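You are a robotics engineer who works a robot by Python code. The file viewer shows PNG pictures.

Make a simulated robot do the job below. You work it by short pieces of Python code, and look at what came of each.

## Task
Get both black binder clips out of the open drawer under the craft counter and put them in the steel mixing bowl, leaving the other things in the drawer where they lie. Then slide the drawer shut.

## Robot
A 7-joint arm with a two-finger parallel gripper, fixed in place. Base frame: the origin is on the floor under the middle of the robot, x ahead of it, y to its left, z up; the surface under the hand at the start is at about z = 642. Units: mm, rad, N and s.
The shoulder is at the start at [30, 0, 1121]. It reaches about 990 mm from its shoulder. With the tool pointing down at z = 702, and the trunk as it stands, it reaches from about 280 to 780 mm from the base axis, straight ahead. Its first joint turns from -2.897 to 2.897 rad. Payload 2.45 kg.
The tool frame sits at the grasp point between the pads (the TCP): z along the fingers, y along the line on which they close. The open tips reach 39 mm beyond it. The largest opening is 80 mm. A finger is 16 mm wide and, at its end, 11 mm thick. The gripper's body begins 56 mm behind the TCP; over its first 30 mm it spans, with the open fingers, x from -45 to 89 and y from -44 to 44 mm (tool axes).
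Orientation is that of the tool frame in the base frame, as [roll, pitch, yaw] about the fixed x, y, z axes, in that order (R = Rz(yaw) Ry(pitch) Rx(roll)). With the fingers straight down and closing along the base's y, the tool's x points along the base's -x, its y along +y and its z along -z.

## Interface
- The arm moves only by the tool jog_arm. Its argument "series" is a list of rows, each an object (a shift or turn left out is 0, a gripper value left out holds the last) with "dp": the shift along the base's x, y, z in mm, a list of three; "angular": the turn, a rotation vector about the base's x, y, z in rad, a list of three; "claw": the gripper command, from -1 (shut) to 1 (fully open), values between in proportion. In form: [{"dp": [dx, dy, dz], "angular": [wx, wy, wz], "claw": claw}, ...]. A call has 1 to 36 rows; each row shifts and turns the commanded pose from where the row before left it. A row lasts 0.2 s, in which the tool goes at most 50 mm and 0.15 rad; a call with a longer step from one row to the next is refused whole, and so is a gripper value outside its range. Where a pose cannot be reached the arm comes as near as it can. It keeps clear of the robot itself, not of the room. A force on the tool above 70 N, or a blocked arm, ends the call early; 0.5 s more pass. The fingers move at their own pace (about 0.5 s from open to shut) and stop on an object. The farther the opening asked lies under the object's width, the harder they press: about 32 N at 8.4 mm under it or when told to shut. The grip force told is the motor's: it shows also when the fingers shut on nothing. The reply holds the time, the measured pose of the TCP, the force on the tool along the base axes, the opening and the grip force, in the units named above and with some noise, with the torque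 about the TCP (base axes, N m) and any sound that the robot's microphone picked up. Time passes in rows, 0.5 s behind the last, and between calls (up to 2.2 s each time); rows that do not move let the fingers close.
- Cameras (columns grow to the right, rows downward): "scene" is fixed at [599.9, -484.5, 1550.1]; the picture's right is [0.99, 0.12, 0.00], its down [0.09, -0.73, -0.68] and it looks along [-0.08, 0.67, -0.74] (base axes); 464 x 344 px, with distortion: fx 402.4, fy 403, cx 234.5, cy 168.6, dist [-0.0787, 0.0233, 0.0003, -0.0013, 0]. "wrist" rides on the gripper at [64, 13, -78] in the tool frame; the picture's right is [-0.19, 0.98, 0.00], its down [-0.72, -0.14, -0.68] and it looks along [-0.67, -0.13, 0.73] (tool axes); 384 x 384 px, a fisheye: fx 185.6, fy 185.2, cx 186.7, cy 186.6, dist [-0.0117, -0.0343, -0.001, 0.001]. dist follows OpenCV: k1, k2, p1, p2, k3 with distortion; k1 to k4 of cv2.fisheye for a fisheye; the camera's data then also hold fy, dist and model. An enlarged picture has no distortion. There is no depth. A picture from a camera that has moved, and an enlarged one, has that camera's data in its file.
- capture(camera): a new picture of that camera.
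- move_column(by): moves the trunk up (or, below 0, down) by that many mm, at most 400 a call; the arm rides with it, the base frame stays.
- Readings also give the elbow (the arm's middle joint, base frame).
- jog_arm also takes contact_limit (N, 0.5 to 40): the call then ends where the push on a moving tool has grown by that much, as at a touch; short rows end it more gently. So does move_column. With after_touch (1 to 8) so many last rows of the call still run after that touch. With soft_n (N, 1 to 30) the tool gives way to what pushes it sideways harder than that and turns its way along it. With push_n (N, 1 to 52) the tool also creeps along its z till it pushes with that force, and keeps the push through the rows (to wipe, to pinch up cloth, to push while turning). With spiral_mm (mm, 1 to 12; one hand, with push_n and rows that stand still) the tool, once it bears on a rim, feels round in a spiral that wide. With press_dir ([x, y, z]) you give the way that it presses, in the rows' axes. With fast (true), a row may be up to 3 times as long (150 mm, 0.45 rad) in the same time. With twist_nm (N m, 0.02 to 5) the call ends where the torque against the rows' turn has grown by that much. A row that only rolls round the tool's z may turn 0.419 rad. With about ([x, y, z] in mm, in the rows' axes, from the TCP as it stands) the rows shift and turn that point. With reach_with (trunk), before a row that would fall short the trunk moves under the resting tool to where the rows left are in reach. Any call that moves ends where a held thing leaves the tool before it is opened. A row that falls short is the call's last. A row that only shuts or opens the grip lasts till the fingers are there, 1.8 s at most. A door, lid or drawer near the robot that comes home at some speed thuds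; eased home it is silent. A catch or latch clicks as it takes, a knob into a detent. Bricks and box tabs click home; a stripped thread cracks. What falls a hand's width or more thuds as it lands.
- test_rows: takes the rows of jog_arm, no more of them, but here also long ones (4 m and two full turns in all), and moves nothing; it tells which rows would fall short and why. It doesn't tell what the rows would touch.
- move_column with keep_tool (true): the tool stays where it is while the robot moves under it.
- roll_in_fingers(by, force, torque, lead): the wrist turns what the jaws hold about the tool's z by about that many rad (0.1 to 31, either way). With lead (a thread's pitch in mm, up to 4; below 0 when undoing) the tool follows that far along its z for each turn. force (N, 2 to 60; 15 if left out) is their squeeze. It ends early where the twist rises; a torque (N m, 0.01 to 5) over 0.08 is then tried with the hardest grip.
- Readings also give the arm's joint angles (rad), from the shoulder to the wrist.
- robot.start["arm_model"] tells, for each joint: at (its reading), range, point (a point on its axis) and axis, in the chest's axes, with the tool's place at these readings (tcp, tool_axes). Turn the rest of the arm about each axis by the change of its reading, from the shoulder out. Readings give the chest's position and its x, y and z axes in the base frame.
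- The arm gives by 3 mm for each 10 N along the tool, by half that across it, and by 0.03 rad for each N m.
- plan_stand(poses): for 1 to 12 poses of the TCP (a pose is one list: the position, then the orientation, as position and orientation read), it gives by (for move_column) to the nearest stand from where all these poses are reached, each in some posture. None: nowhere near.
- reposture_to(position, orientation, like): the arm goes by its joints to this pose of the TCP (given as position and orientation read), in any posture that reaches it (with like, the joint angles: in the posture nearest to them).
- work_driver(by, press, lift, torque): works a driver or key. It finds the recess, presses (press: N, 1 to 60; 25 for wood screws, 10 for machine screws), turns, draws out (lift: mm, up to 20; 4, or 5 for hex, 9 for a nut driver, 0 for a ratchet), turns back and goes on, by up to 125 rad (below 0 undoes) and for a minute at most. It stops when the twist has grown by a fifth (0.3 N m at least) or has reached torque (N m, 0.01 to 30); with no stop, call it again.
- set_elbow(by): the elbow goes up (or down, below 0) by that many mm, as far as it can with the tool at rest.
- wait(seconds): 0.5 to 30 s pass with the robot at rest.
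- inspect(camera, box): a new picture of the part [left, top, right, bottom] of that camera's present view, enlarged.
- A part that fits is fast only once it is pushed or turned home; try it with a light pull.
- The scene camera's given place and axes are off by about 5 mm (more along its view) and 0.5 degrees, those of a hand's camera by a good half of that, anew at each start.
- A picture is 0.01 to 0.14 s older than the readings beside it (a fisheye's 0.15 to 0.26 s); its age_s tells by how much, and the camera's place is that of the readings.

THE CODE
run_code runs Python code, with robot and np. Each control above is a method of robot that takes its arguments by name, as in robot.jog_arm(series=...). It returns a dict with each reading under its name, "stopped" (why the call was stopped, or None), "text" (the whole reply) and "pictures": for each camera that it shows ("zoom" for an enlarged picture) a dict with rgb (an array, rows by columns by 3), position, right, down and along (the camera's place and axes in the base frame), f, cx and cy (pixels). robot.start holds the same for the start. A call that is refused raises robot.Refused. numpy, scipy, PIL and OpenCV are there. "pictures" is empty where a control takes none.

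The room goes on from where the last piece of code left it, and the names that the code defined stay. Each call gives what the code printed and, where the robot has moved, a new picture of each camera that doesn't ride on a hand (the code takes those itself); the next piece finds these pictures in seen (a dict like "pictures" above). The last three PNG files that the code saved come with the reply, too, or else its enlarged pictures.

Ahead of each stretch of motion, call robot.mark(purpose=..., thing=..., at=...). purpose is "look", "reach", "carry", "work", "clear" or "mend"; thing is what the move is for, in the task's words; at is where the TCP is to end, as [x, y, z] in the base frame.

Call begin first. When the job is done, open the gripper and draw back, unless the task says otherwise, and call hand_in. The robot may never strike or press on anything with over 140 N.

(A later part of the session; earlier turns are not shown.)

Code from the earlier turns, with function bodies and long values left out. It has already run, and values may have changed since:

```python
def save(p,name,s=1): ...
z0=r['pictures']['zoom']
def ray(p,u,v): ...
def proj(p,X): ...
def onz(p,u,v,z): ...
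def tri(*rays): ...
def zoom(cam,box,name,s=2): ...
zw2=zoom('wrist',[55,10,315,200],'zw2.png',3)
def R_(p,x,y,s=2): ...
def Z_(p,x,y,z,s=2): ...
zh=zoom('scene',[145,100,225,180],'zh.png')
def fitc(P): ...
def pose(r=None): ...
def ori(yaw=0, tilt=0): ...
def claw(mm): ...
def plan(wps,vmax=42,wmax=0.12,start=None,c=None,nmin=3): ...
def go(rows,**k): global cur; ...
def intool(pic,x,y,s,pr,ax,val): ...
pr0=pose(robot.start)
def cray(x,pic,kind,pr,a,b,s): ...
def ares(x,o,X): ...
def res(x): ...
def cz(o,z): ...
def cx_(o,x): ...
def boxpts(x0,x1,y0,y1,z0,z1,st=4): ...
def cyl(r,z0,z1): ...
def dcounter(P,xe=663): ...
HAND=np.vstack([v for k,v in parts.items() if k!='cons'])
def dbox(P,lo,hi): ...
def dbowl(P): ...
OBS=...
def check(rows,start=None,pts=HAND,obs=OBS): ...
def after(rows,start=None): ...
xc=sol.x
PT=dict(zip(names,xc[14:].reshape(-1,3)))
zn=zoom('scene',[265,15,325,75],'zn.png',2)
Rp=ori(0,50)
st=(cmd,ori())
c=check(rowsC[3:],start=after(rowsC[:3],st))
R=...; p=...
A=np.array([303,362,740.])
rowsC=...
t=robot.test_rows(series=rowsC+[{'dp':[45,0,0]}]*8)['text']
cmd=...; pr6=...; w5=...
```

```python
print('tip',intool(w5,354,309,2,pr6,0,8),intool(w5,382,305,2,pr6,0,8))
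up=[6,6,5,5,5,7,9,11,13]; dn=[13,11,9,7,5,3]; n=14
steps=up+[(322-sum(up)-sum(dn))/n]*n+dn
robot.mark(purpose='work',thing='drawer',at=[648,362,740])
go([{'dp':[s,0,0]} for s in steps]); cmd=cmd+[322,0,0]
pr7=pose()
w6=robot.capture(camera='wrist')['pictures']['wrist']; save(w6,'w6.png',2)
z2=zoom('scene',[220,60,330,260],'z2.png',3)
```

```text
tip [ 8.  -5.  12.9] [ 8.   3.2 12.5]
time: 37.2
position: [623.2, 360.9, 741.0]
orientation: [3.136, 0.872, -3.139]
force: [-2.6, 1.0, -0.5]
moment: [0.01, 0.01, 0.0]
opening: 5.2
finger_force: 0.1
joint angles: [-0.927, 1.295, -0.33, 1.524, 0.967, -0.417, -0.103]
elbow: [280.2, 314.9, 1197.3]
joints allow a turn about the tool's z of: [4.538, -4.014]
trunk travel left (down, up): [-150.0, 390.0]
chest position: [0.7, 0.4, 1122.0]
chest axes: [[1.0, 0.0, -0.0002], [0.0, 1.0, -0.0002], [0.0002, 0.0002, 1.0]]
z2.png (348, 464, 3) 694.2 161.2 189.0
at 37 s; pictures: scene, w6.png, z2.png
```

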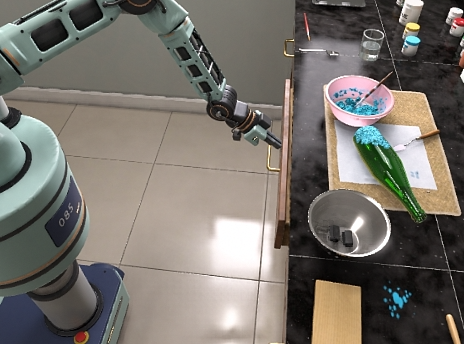

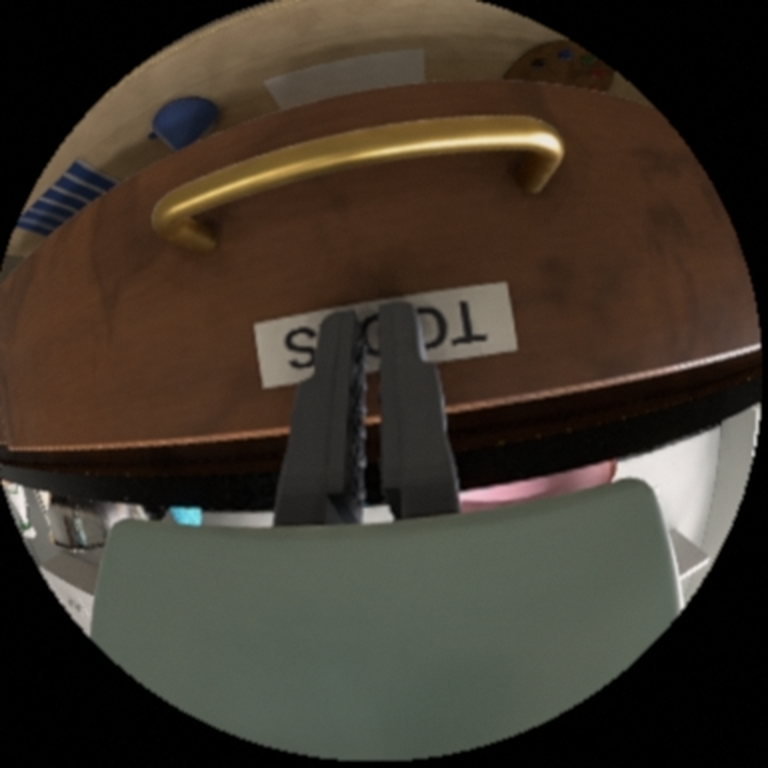

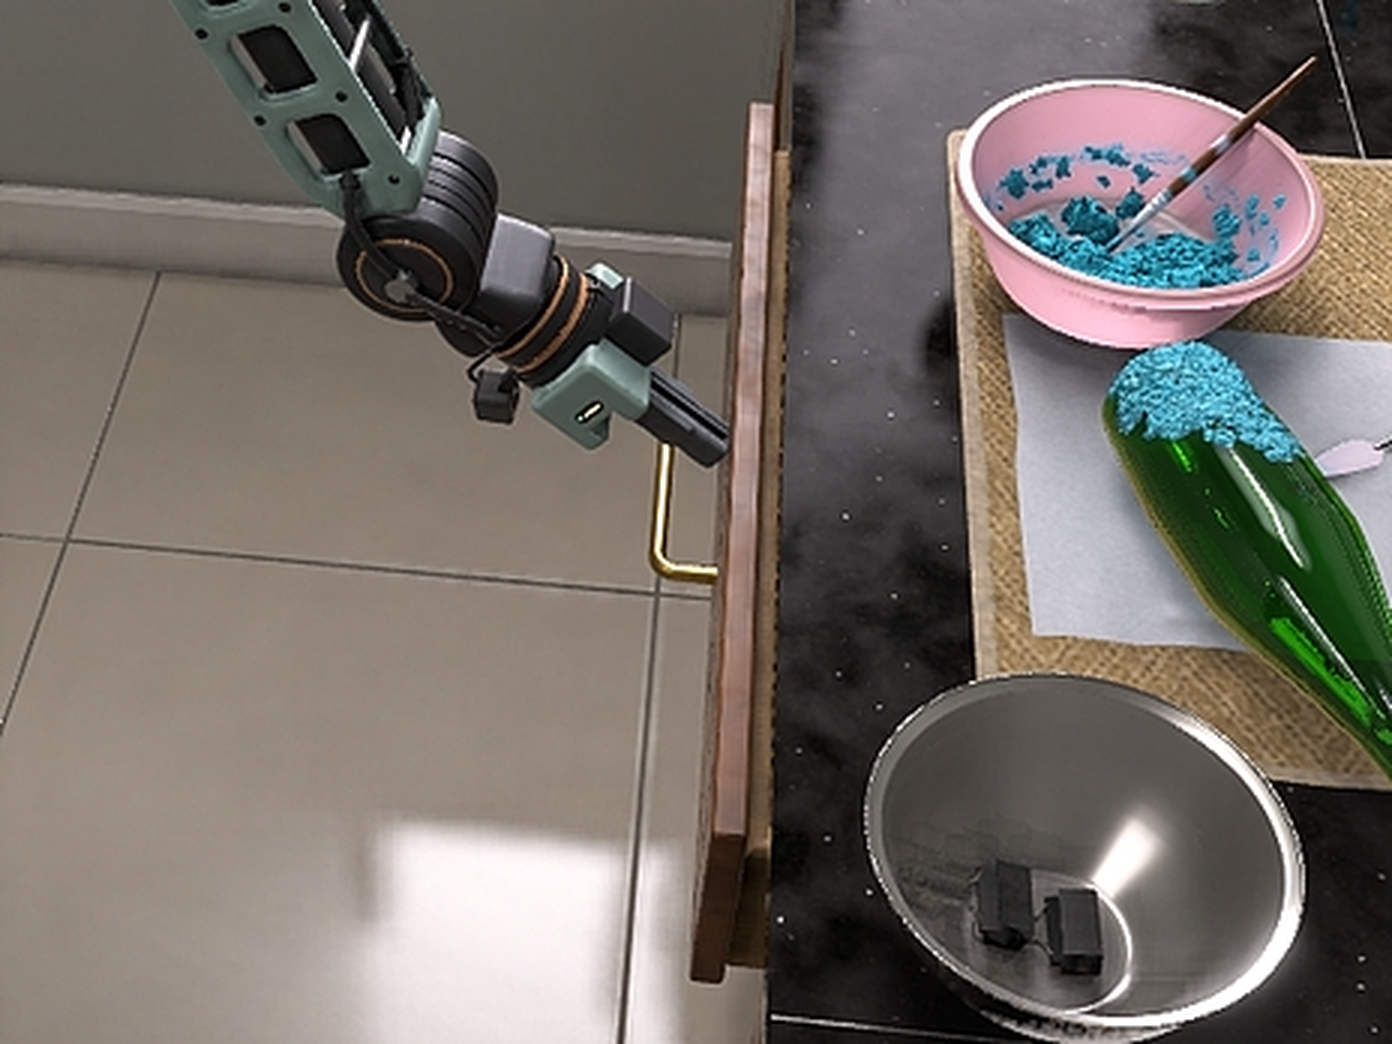

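```python
print(cz((z2,'s',None,716,833,3),761),cz((z2,'s',None,750,103,3),762))
robot.mark(purpose='work',thing='drawer',at=[651,362,740])
go([{'dp':[s,0,0]} for s in [3,4,4,4,4,3,2,2,2,2,2,2,2]],contact_limit=9)
pr8=pose()
w7=robot.capture(camera='wrist')['pictures']['wrist']; save(w7,'w7.png',2)
z3=zoom('scene',[220,30,330,260],'z3.png',3)
z4=zoom('scene',[255,205,320,265],'z4.png',2)
```

```text
[643.7  79.6 761. ] [637.7 651.3 762. ]
time: 40.4
position: [654.9, 361.7, 741.1]
orientation: [3.137, 0.869, 3.141]
force: [-0.4, 1.2, 0.5]
moment: [-0.01, 0.0, -0.04]
opening: 4.9
finger_force: 0.0
joint angles: [-0.908, 1.333, -0.372, 1.426, 1.028, -0.346, -0.166]
elbow: [290.0, 309.7, 1181.9]
joints allow a turn about the tool's z of: [4.538, -5.061]
trunk travel left (down, up): [-150.0, 390.0]
chest position: [0.6, 0.4, 1122.0]
chest axes: [[1.0, 0.0001, -0.0001], [-0.0001, 1.0, -0.0003], [0.0001, 0.0003, 1.0]]
stopped in row 13: the force on the tool changed by as much as was asked; the commanded pose now lies on the row's line, as far along as the tool got
z3.png (348, 464, 3) 602.3 170.2 210.1
z4.png (348, 464, 3) 2306.5 -74.3 -208.6
at 40 s; pictures: scene, w7.png, z3.png, z4.png
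```

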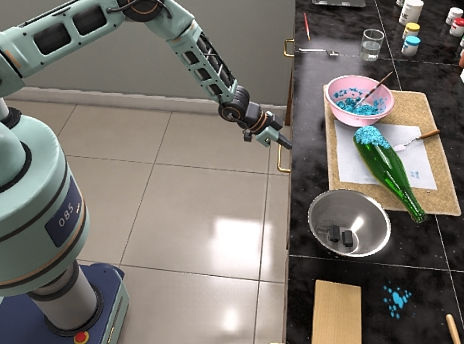

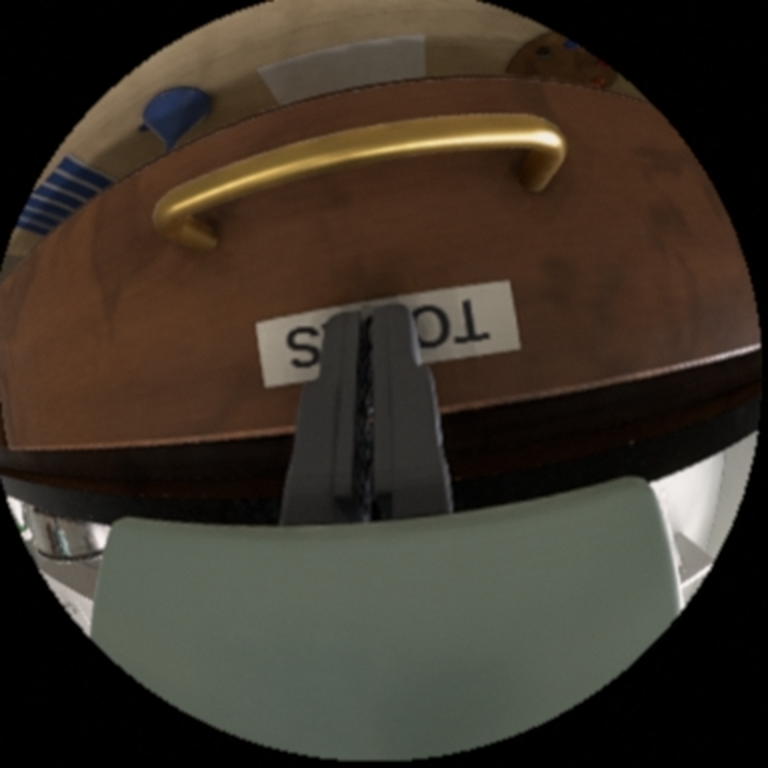

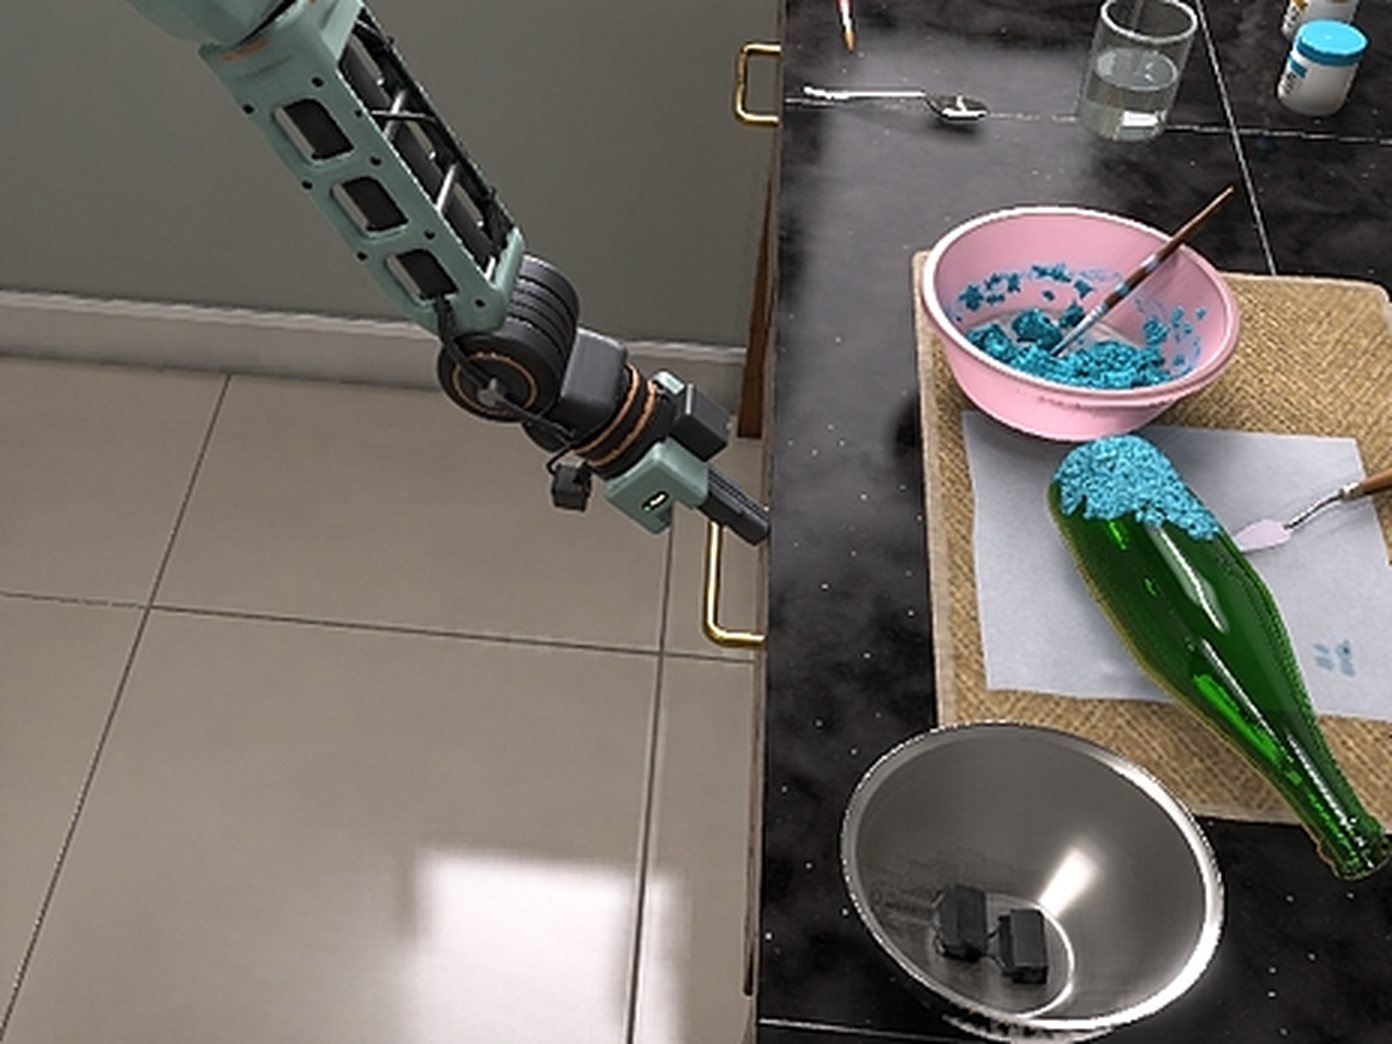

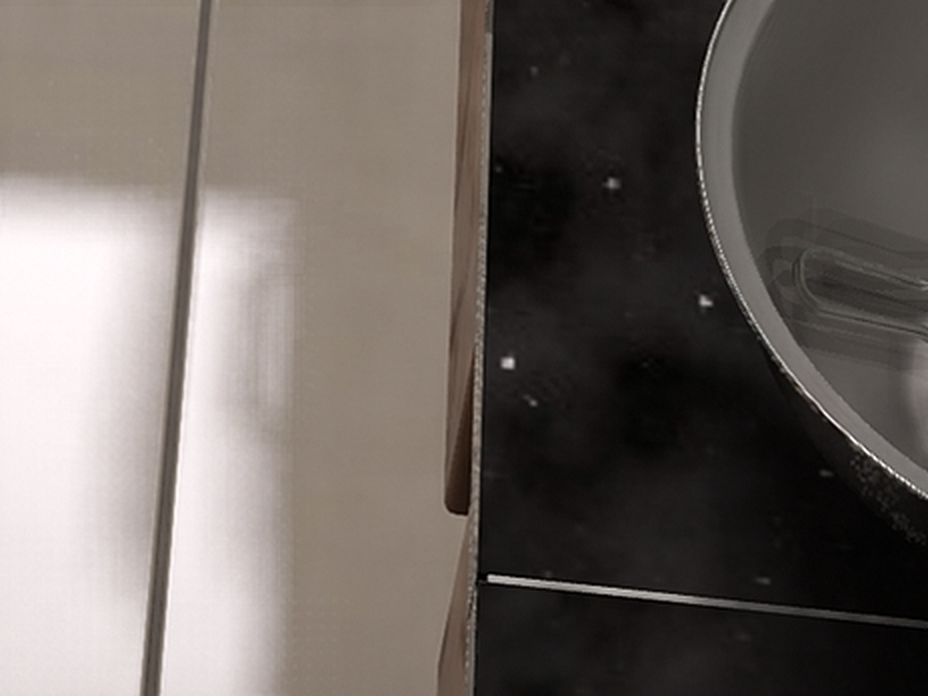

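```python
p,R=pose(); tgt=p+[-130,0,70]
robot.mark(purpose='clear',thing='drawer',at=tgt.tolist())
rows=plan([(tgt,R)],vmax=36); rows[2]['claw']=1
go(rows)
z5=zoom('scene',[220,30,400,270],'z5.png',3)
z6=zoom('scene',[255,205,320,265],'z6.png',2)
w8=robot.capture(camera='wrist')['pictures']['wrist']; save(w8,'w8.png',2)
print([cz((z6,'s',None,*q,2),626) for q in [(461,0),(445,500),(439,670)]])
```

```text
time: 42.3
position: [523.6, 362.0, 812.3]
orientation: [3.13, 0.872, -3.142]
force: [0.3, 0.2, 0.5]
moment: [-0.03, 0.0, 0.01]
opening: 80.3
finger_force: 0.1
joint angles: [-1.056, 1.058, -0.29, 1.88, 0.963, -0.539, -0.037]
elbow: [223.8, 315.6, 1287.4]
joints allow a turn about the tool's z of: [4.538, -1.222]
trunk travel left (down, up): [-150.0, 390.0]
chest position: [0.7, 0.2, 1122.0]
chest axes: [[1.0, 0.0, -0.0003], [0.0, 1.0, -0.0001], [0.0003, 0.0001, 1.0]]
z5.png (348, 464, 3) 572.0 121.7 201.3
z6.png (348, 464, 3) 2306.5 -74.3 -208.6
[array([672.2, 230.6, 626. ]), array([673.5,  86.2, 626. ]), array([673.8,  42.4, 626. ])]
at 42 s; pictures: scene, z5.png, z6.png, w8.png
```

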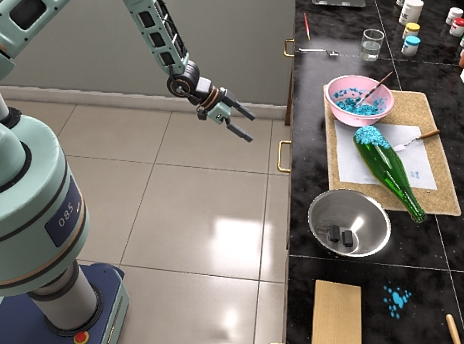

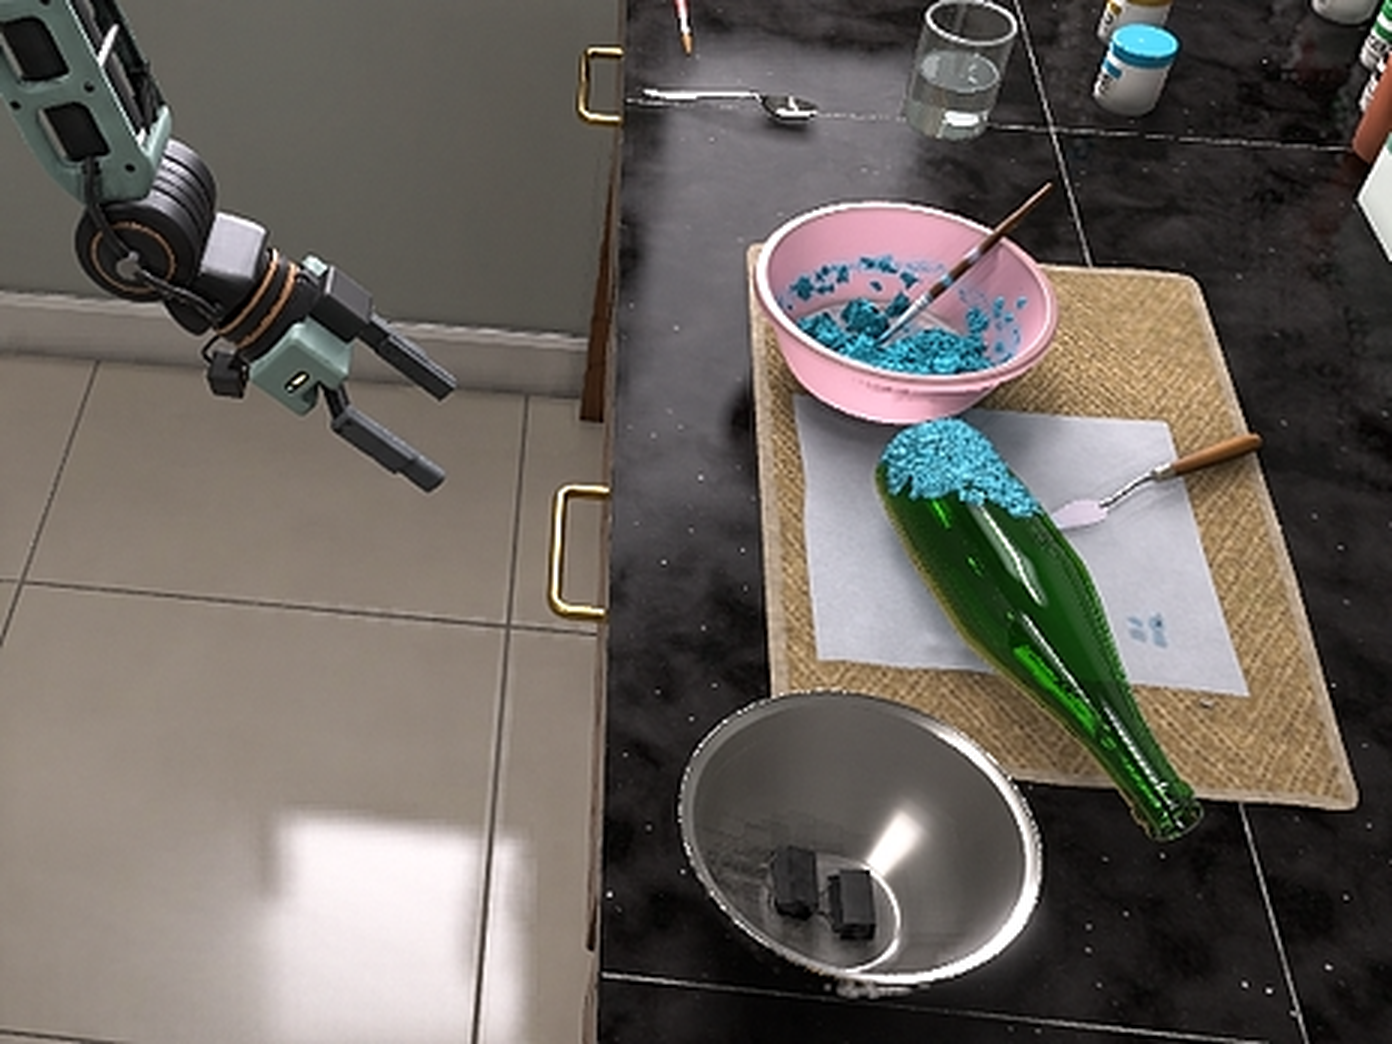

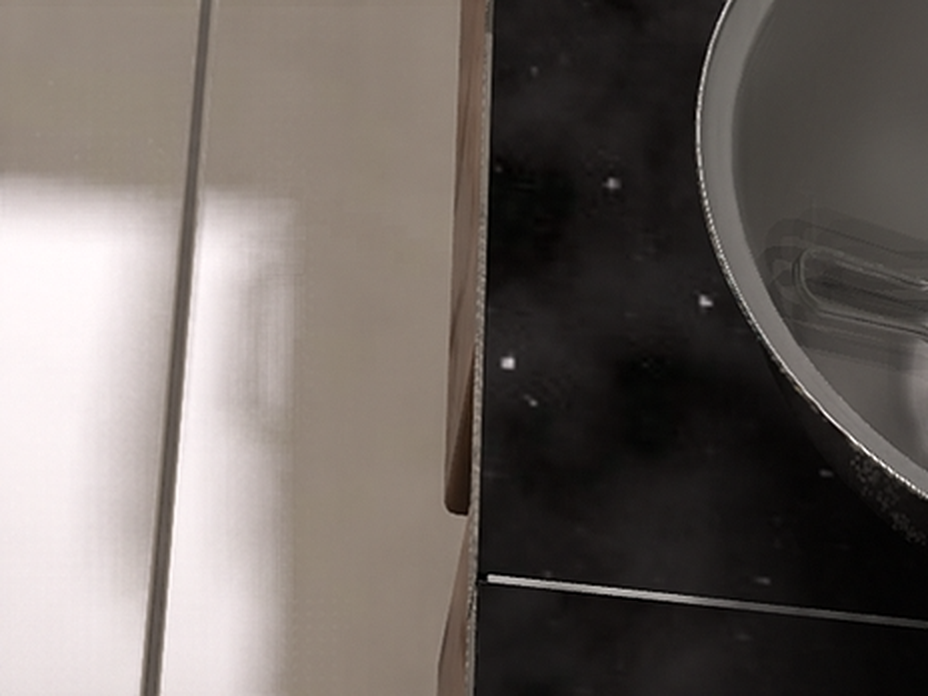

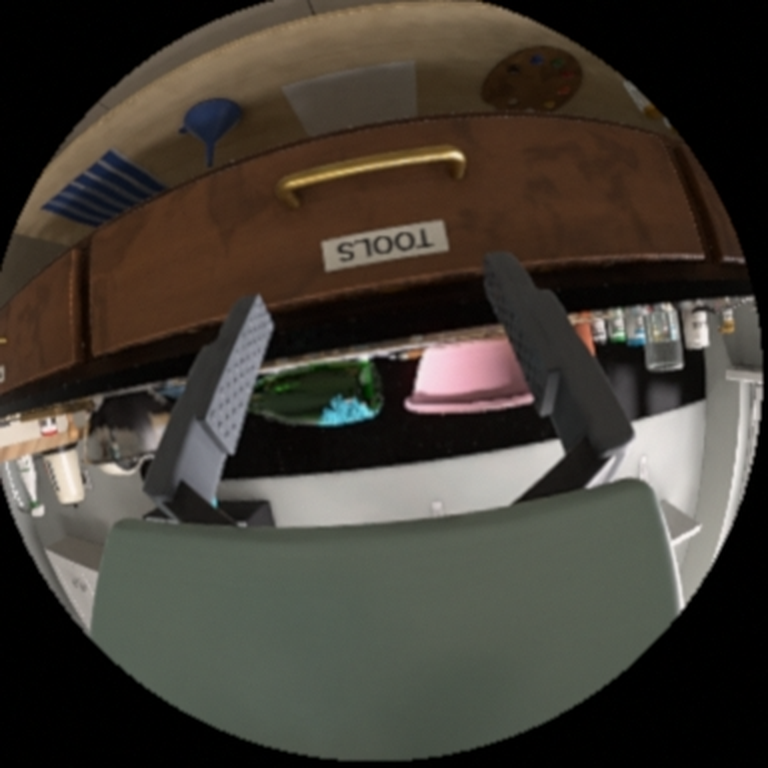

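Request:
hand_in()

```text
Handed in.
```

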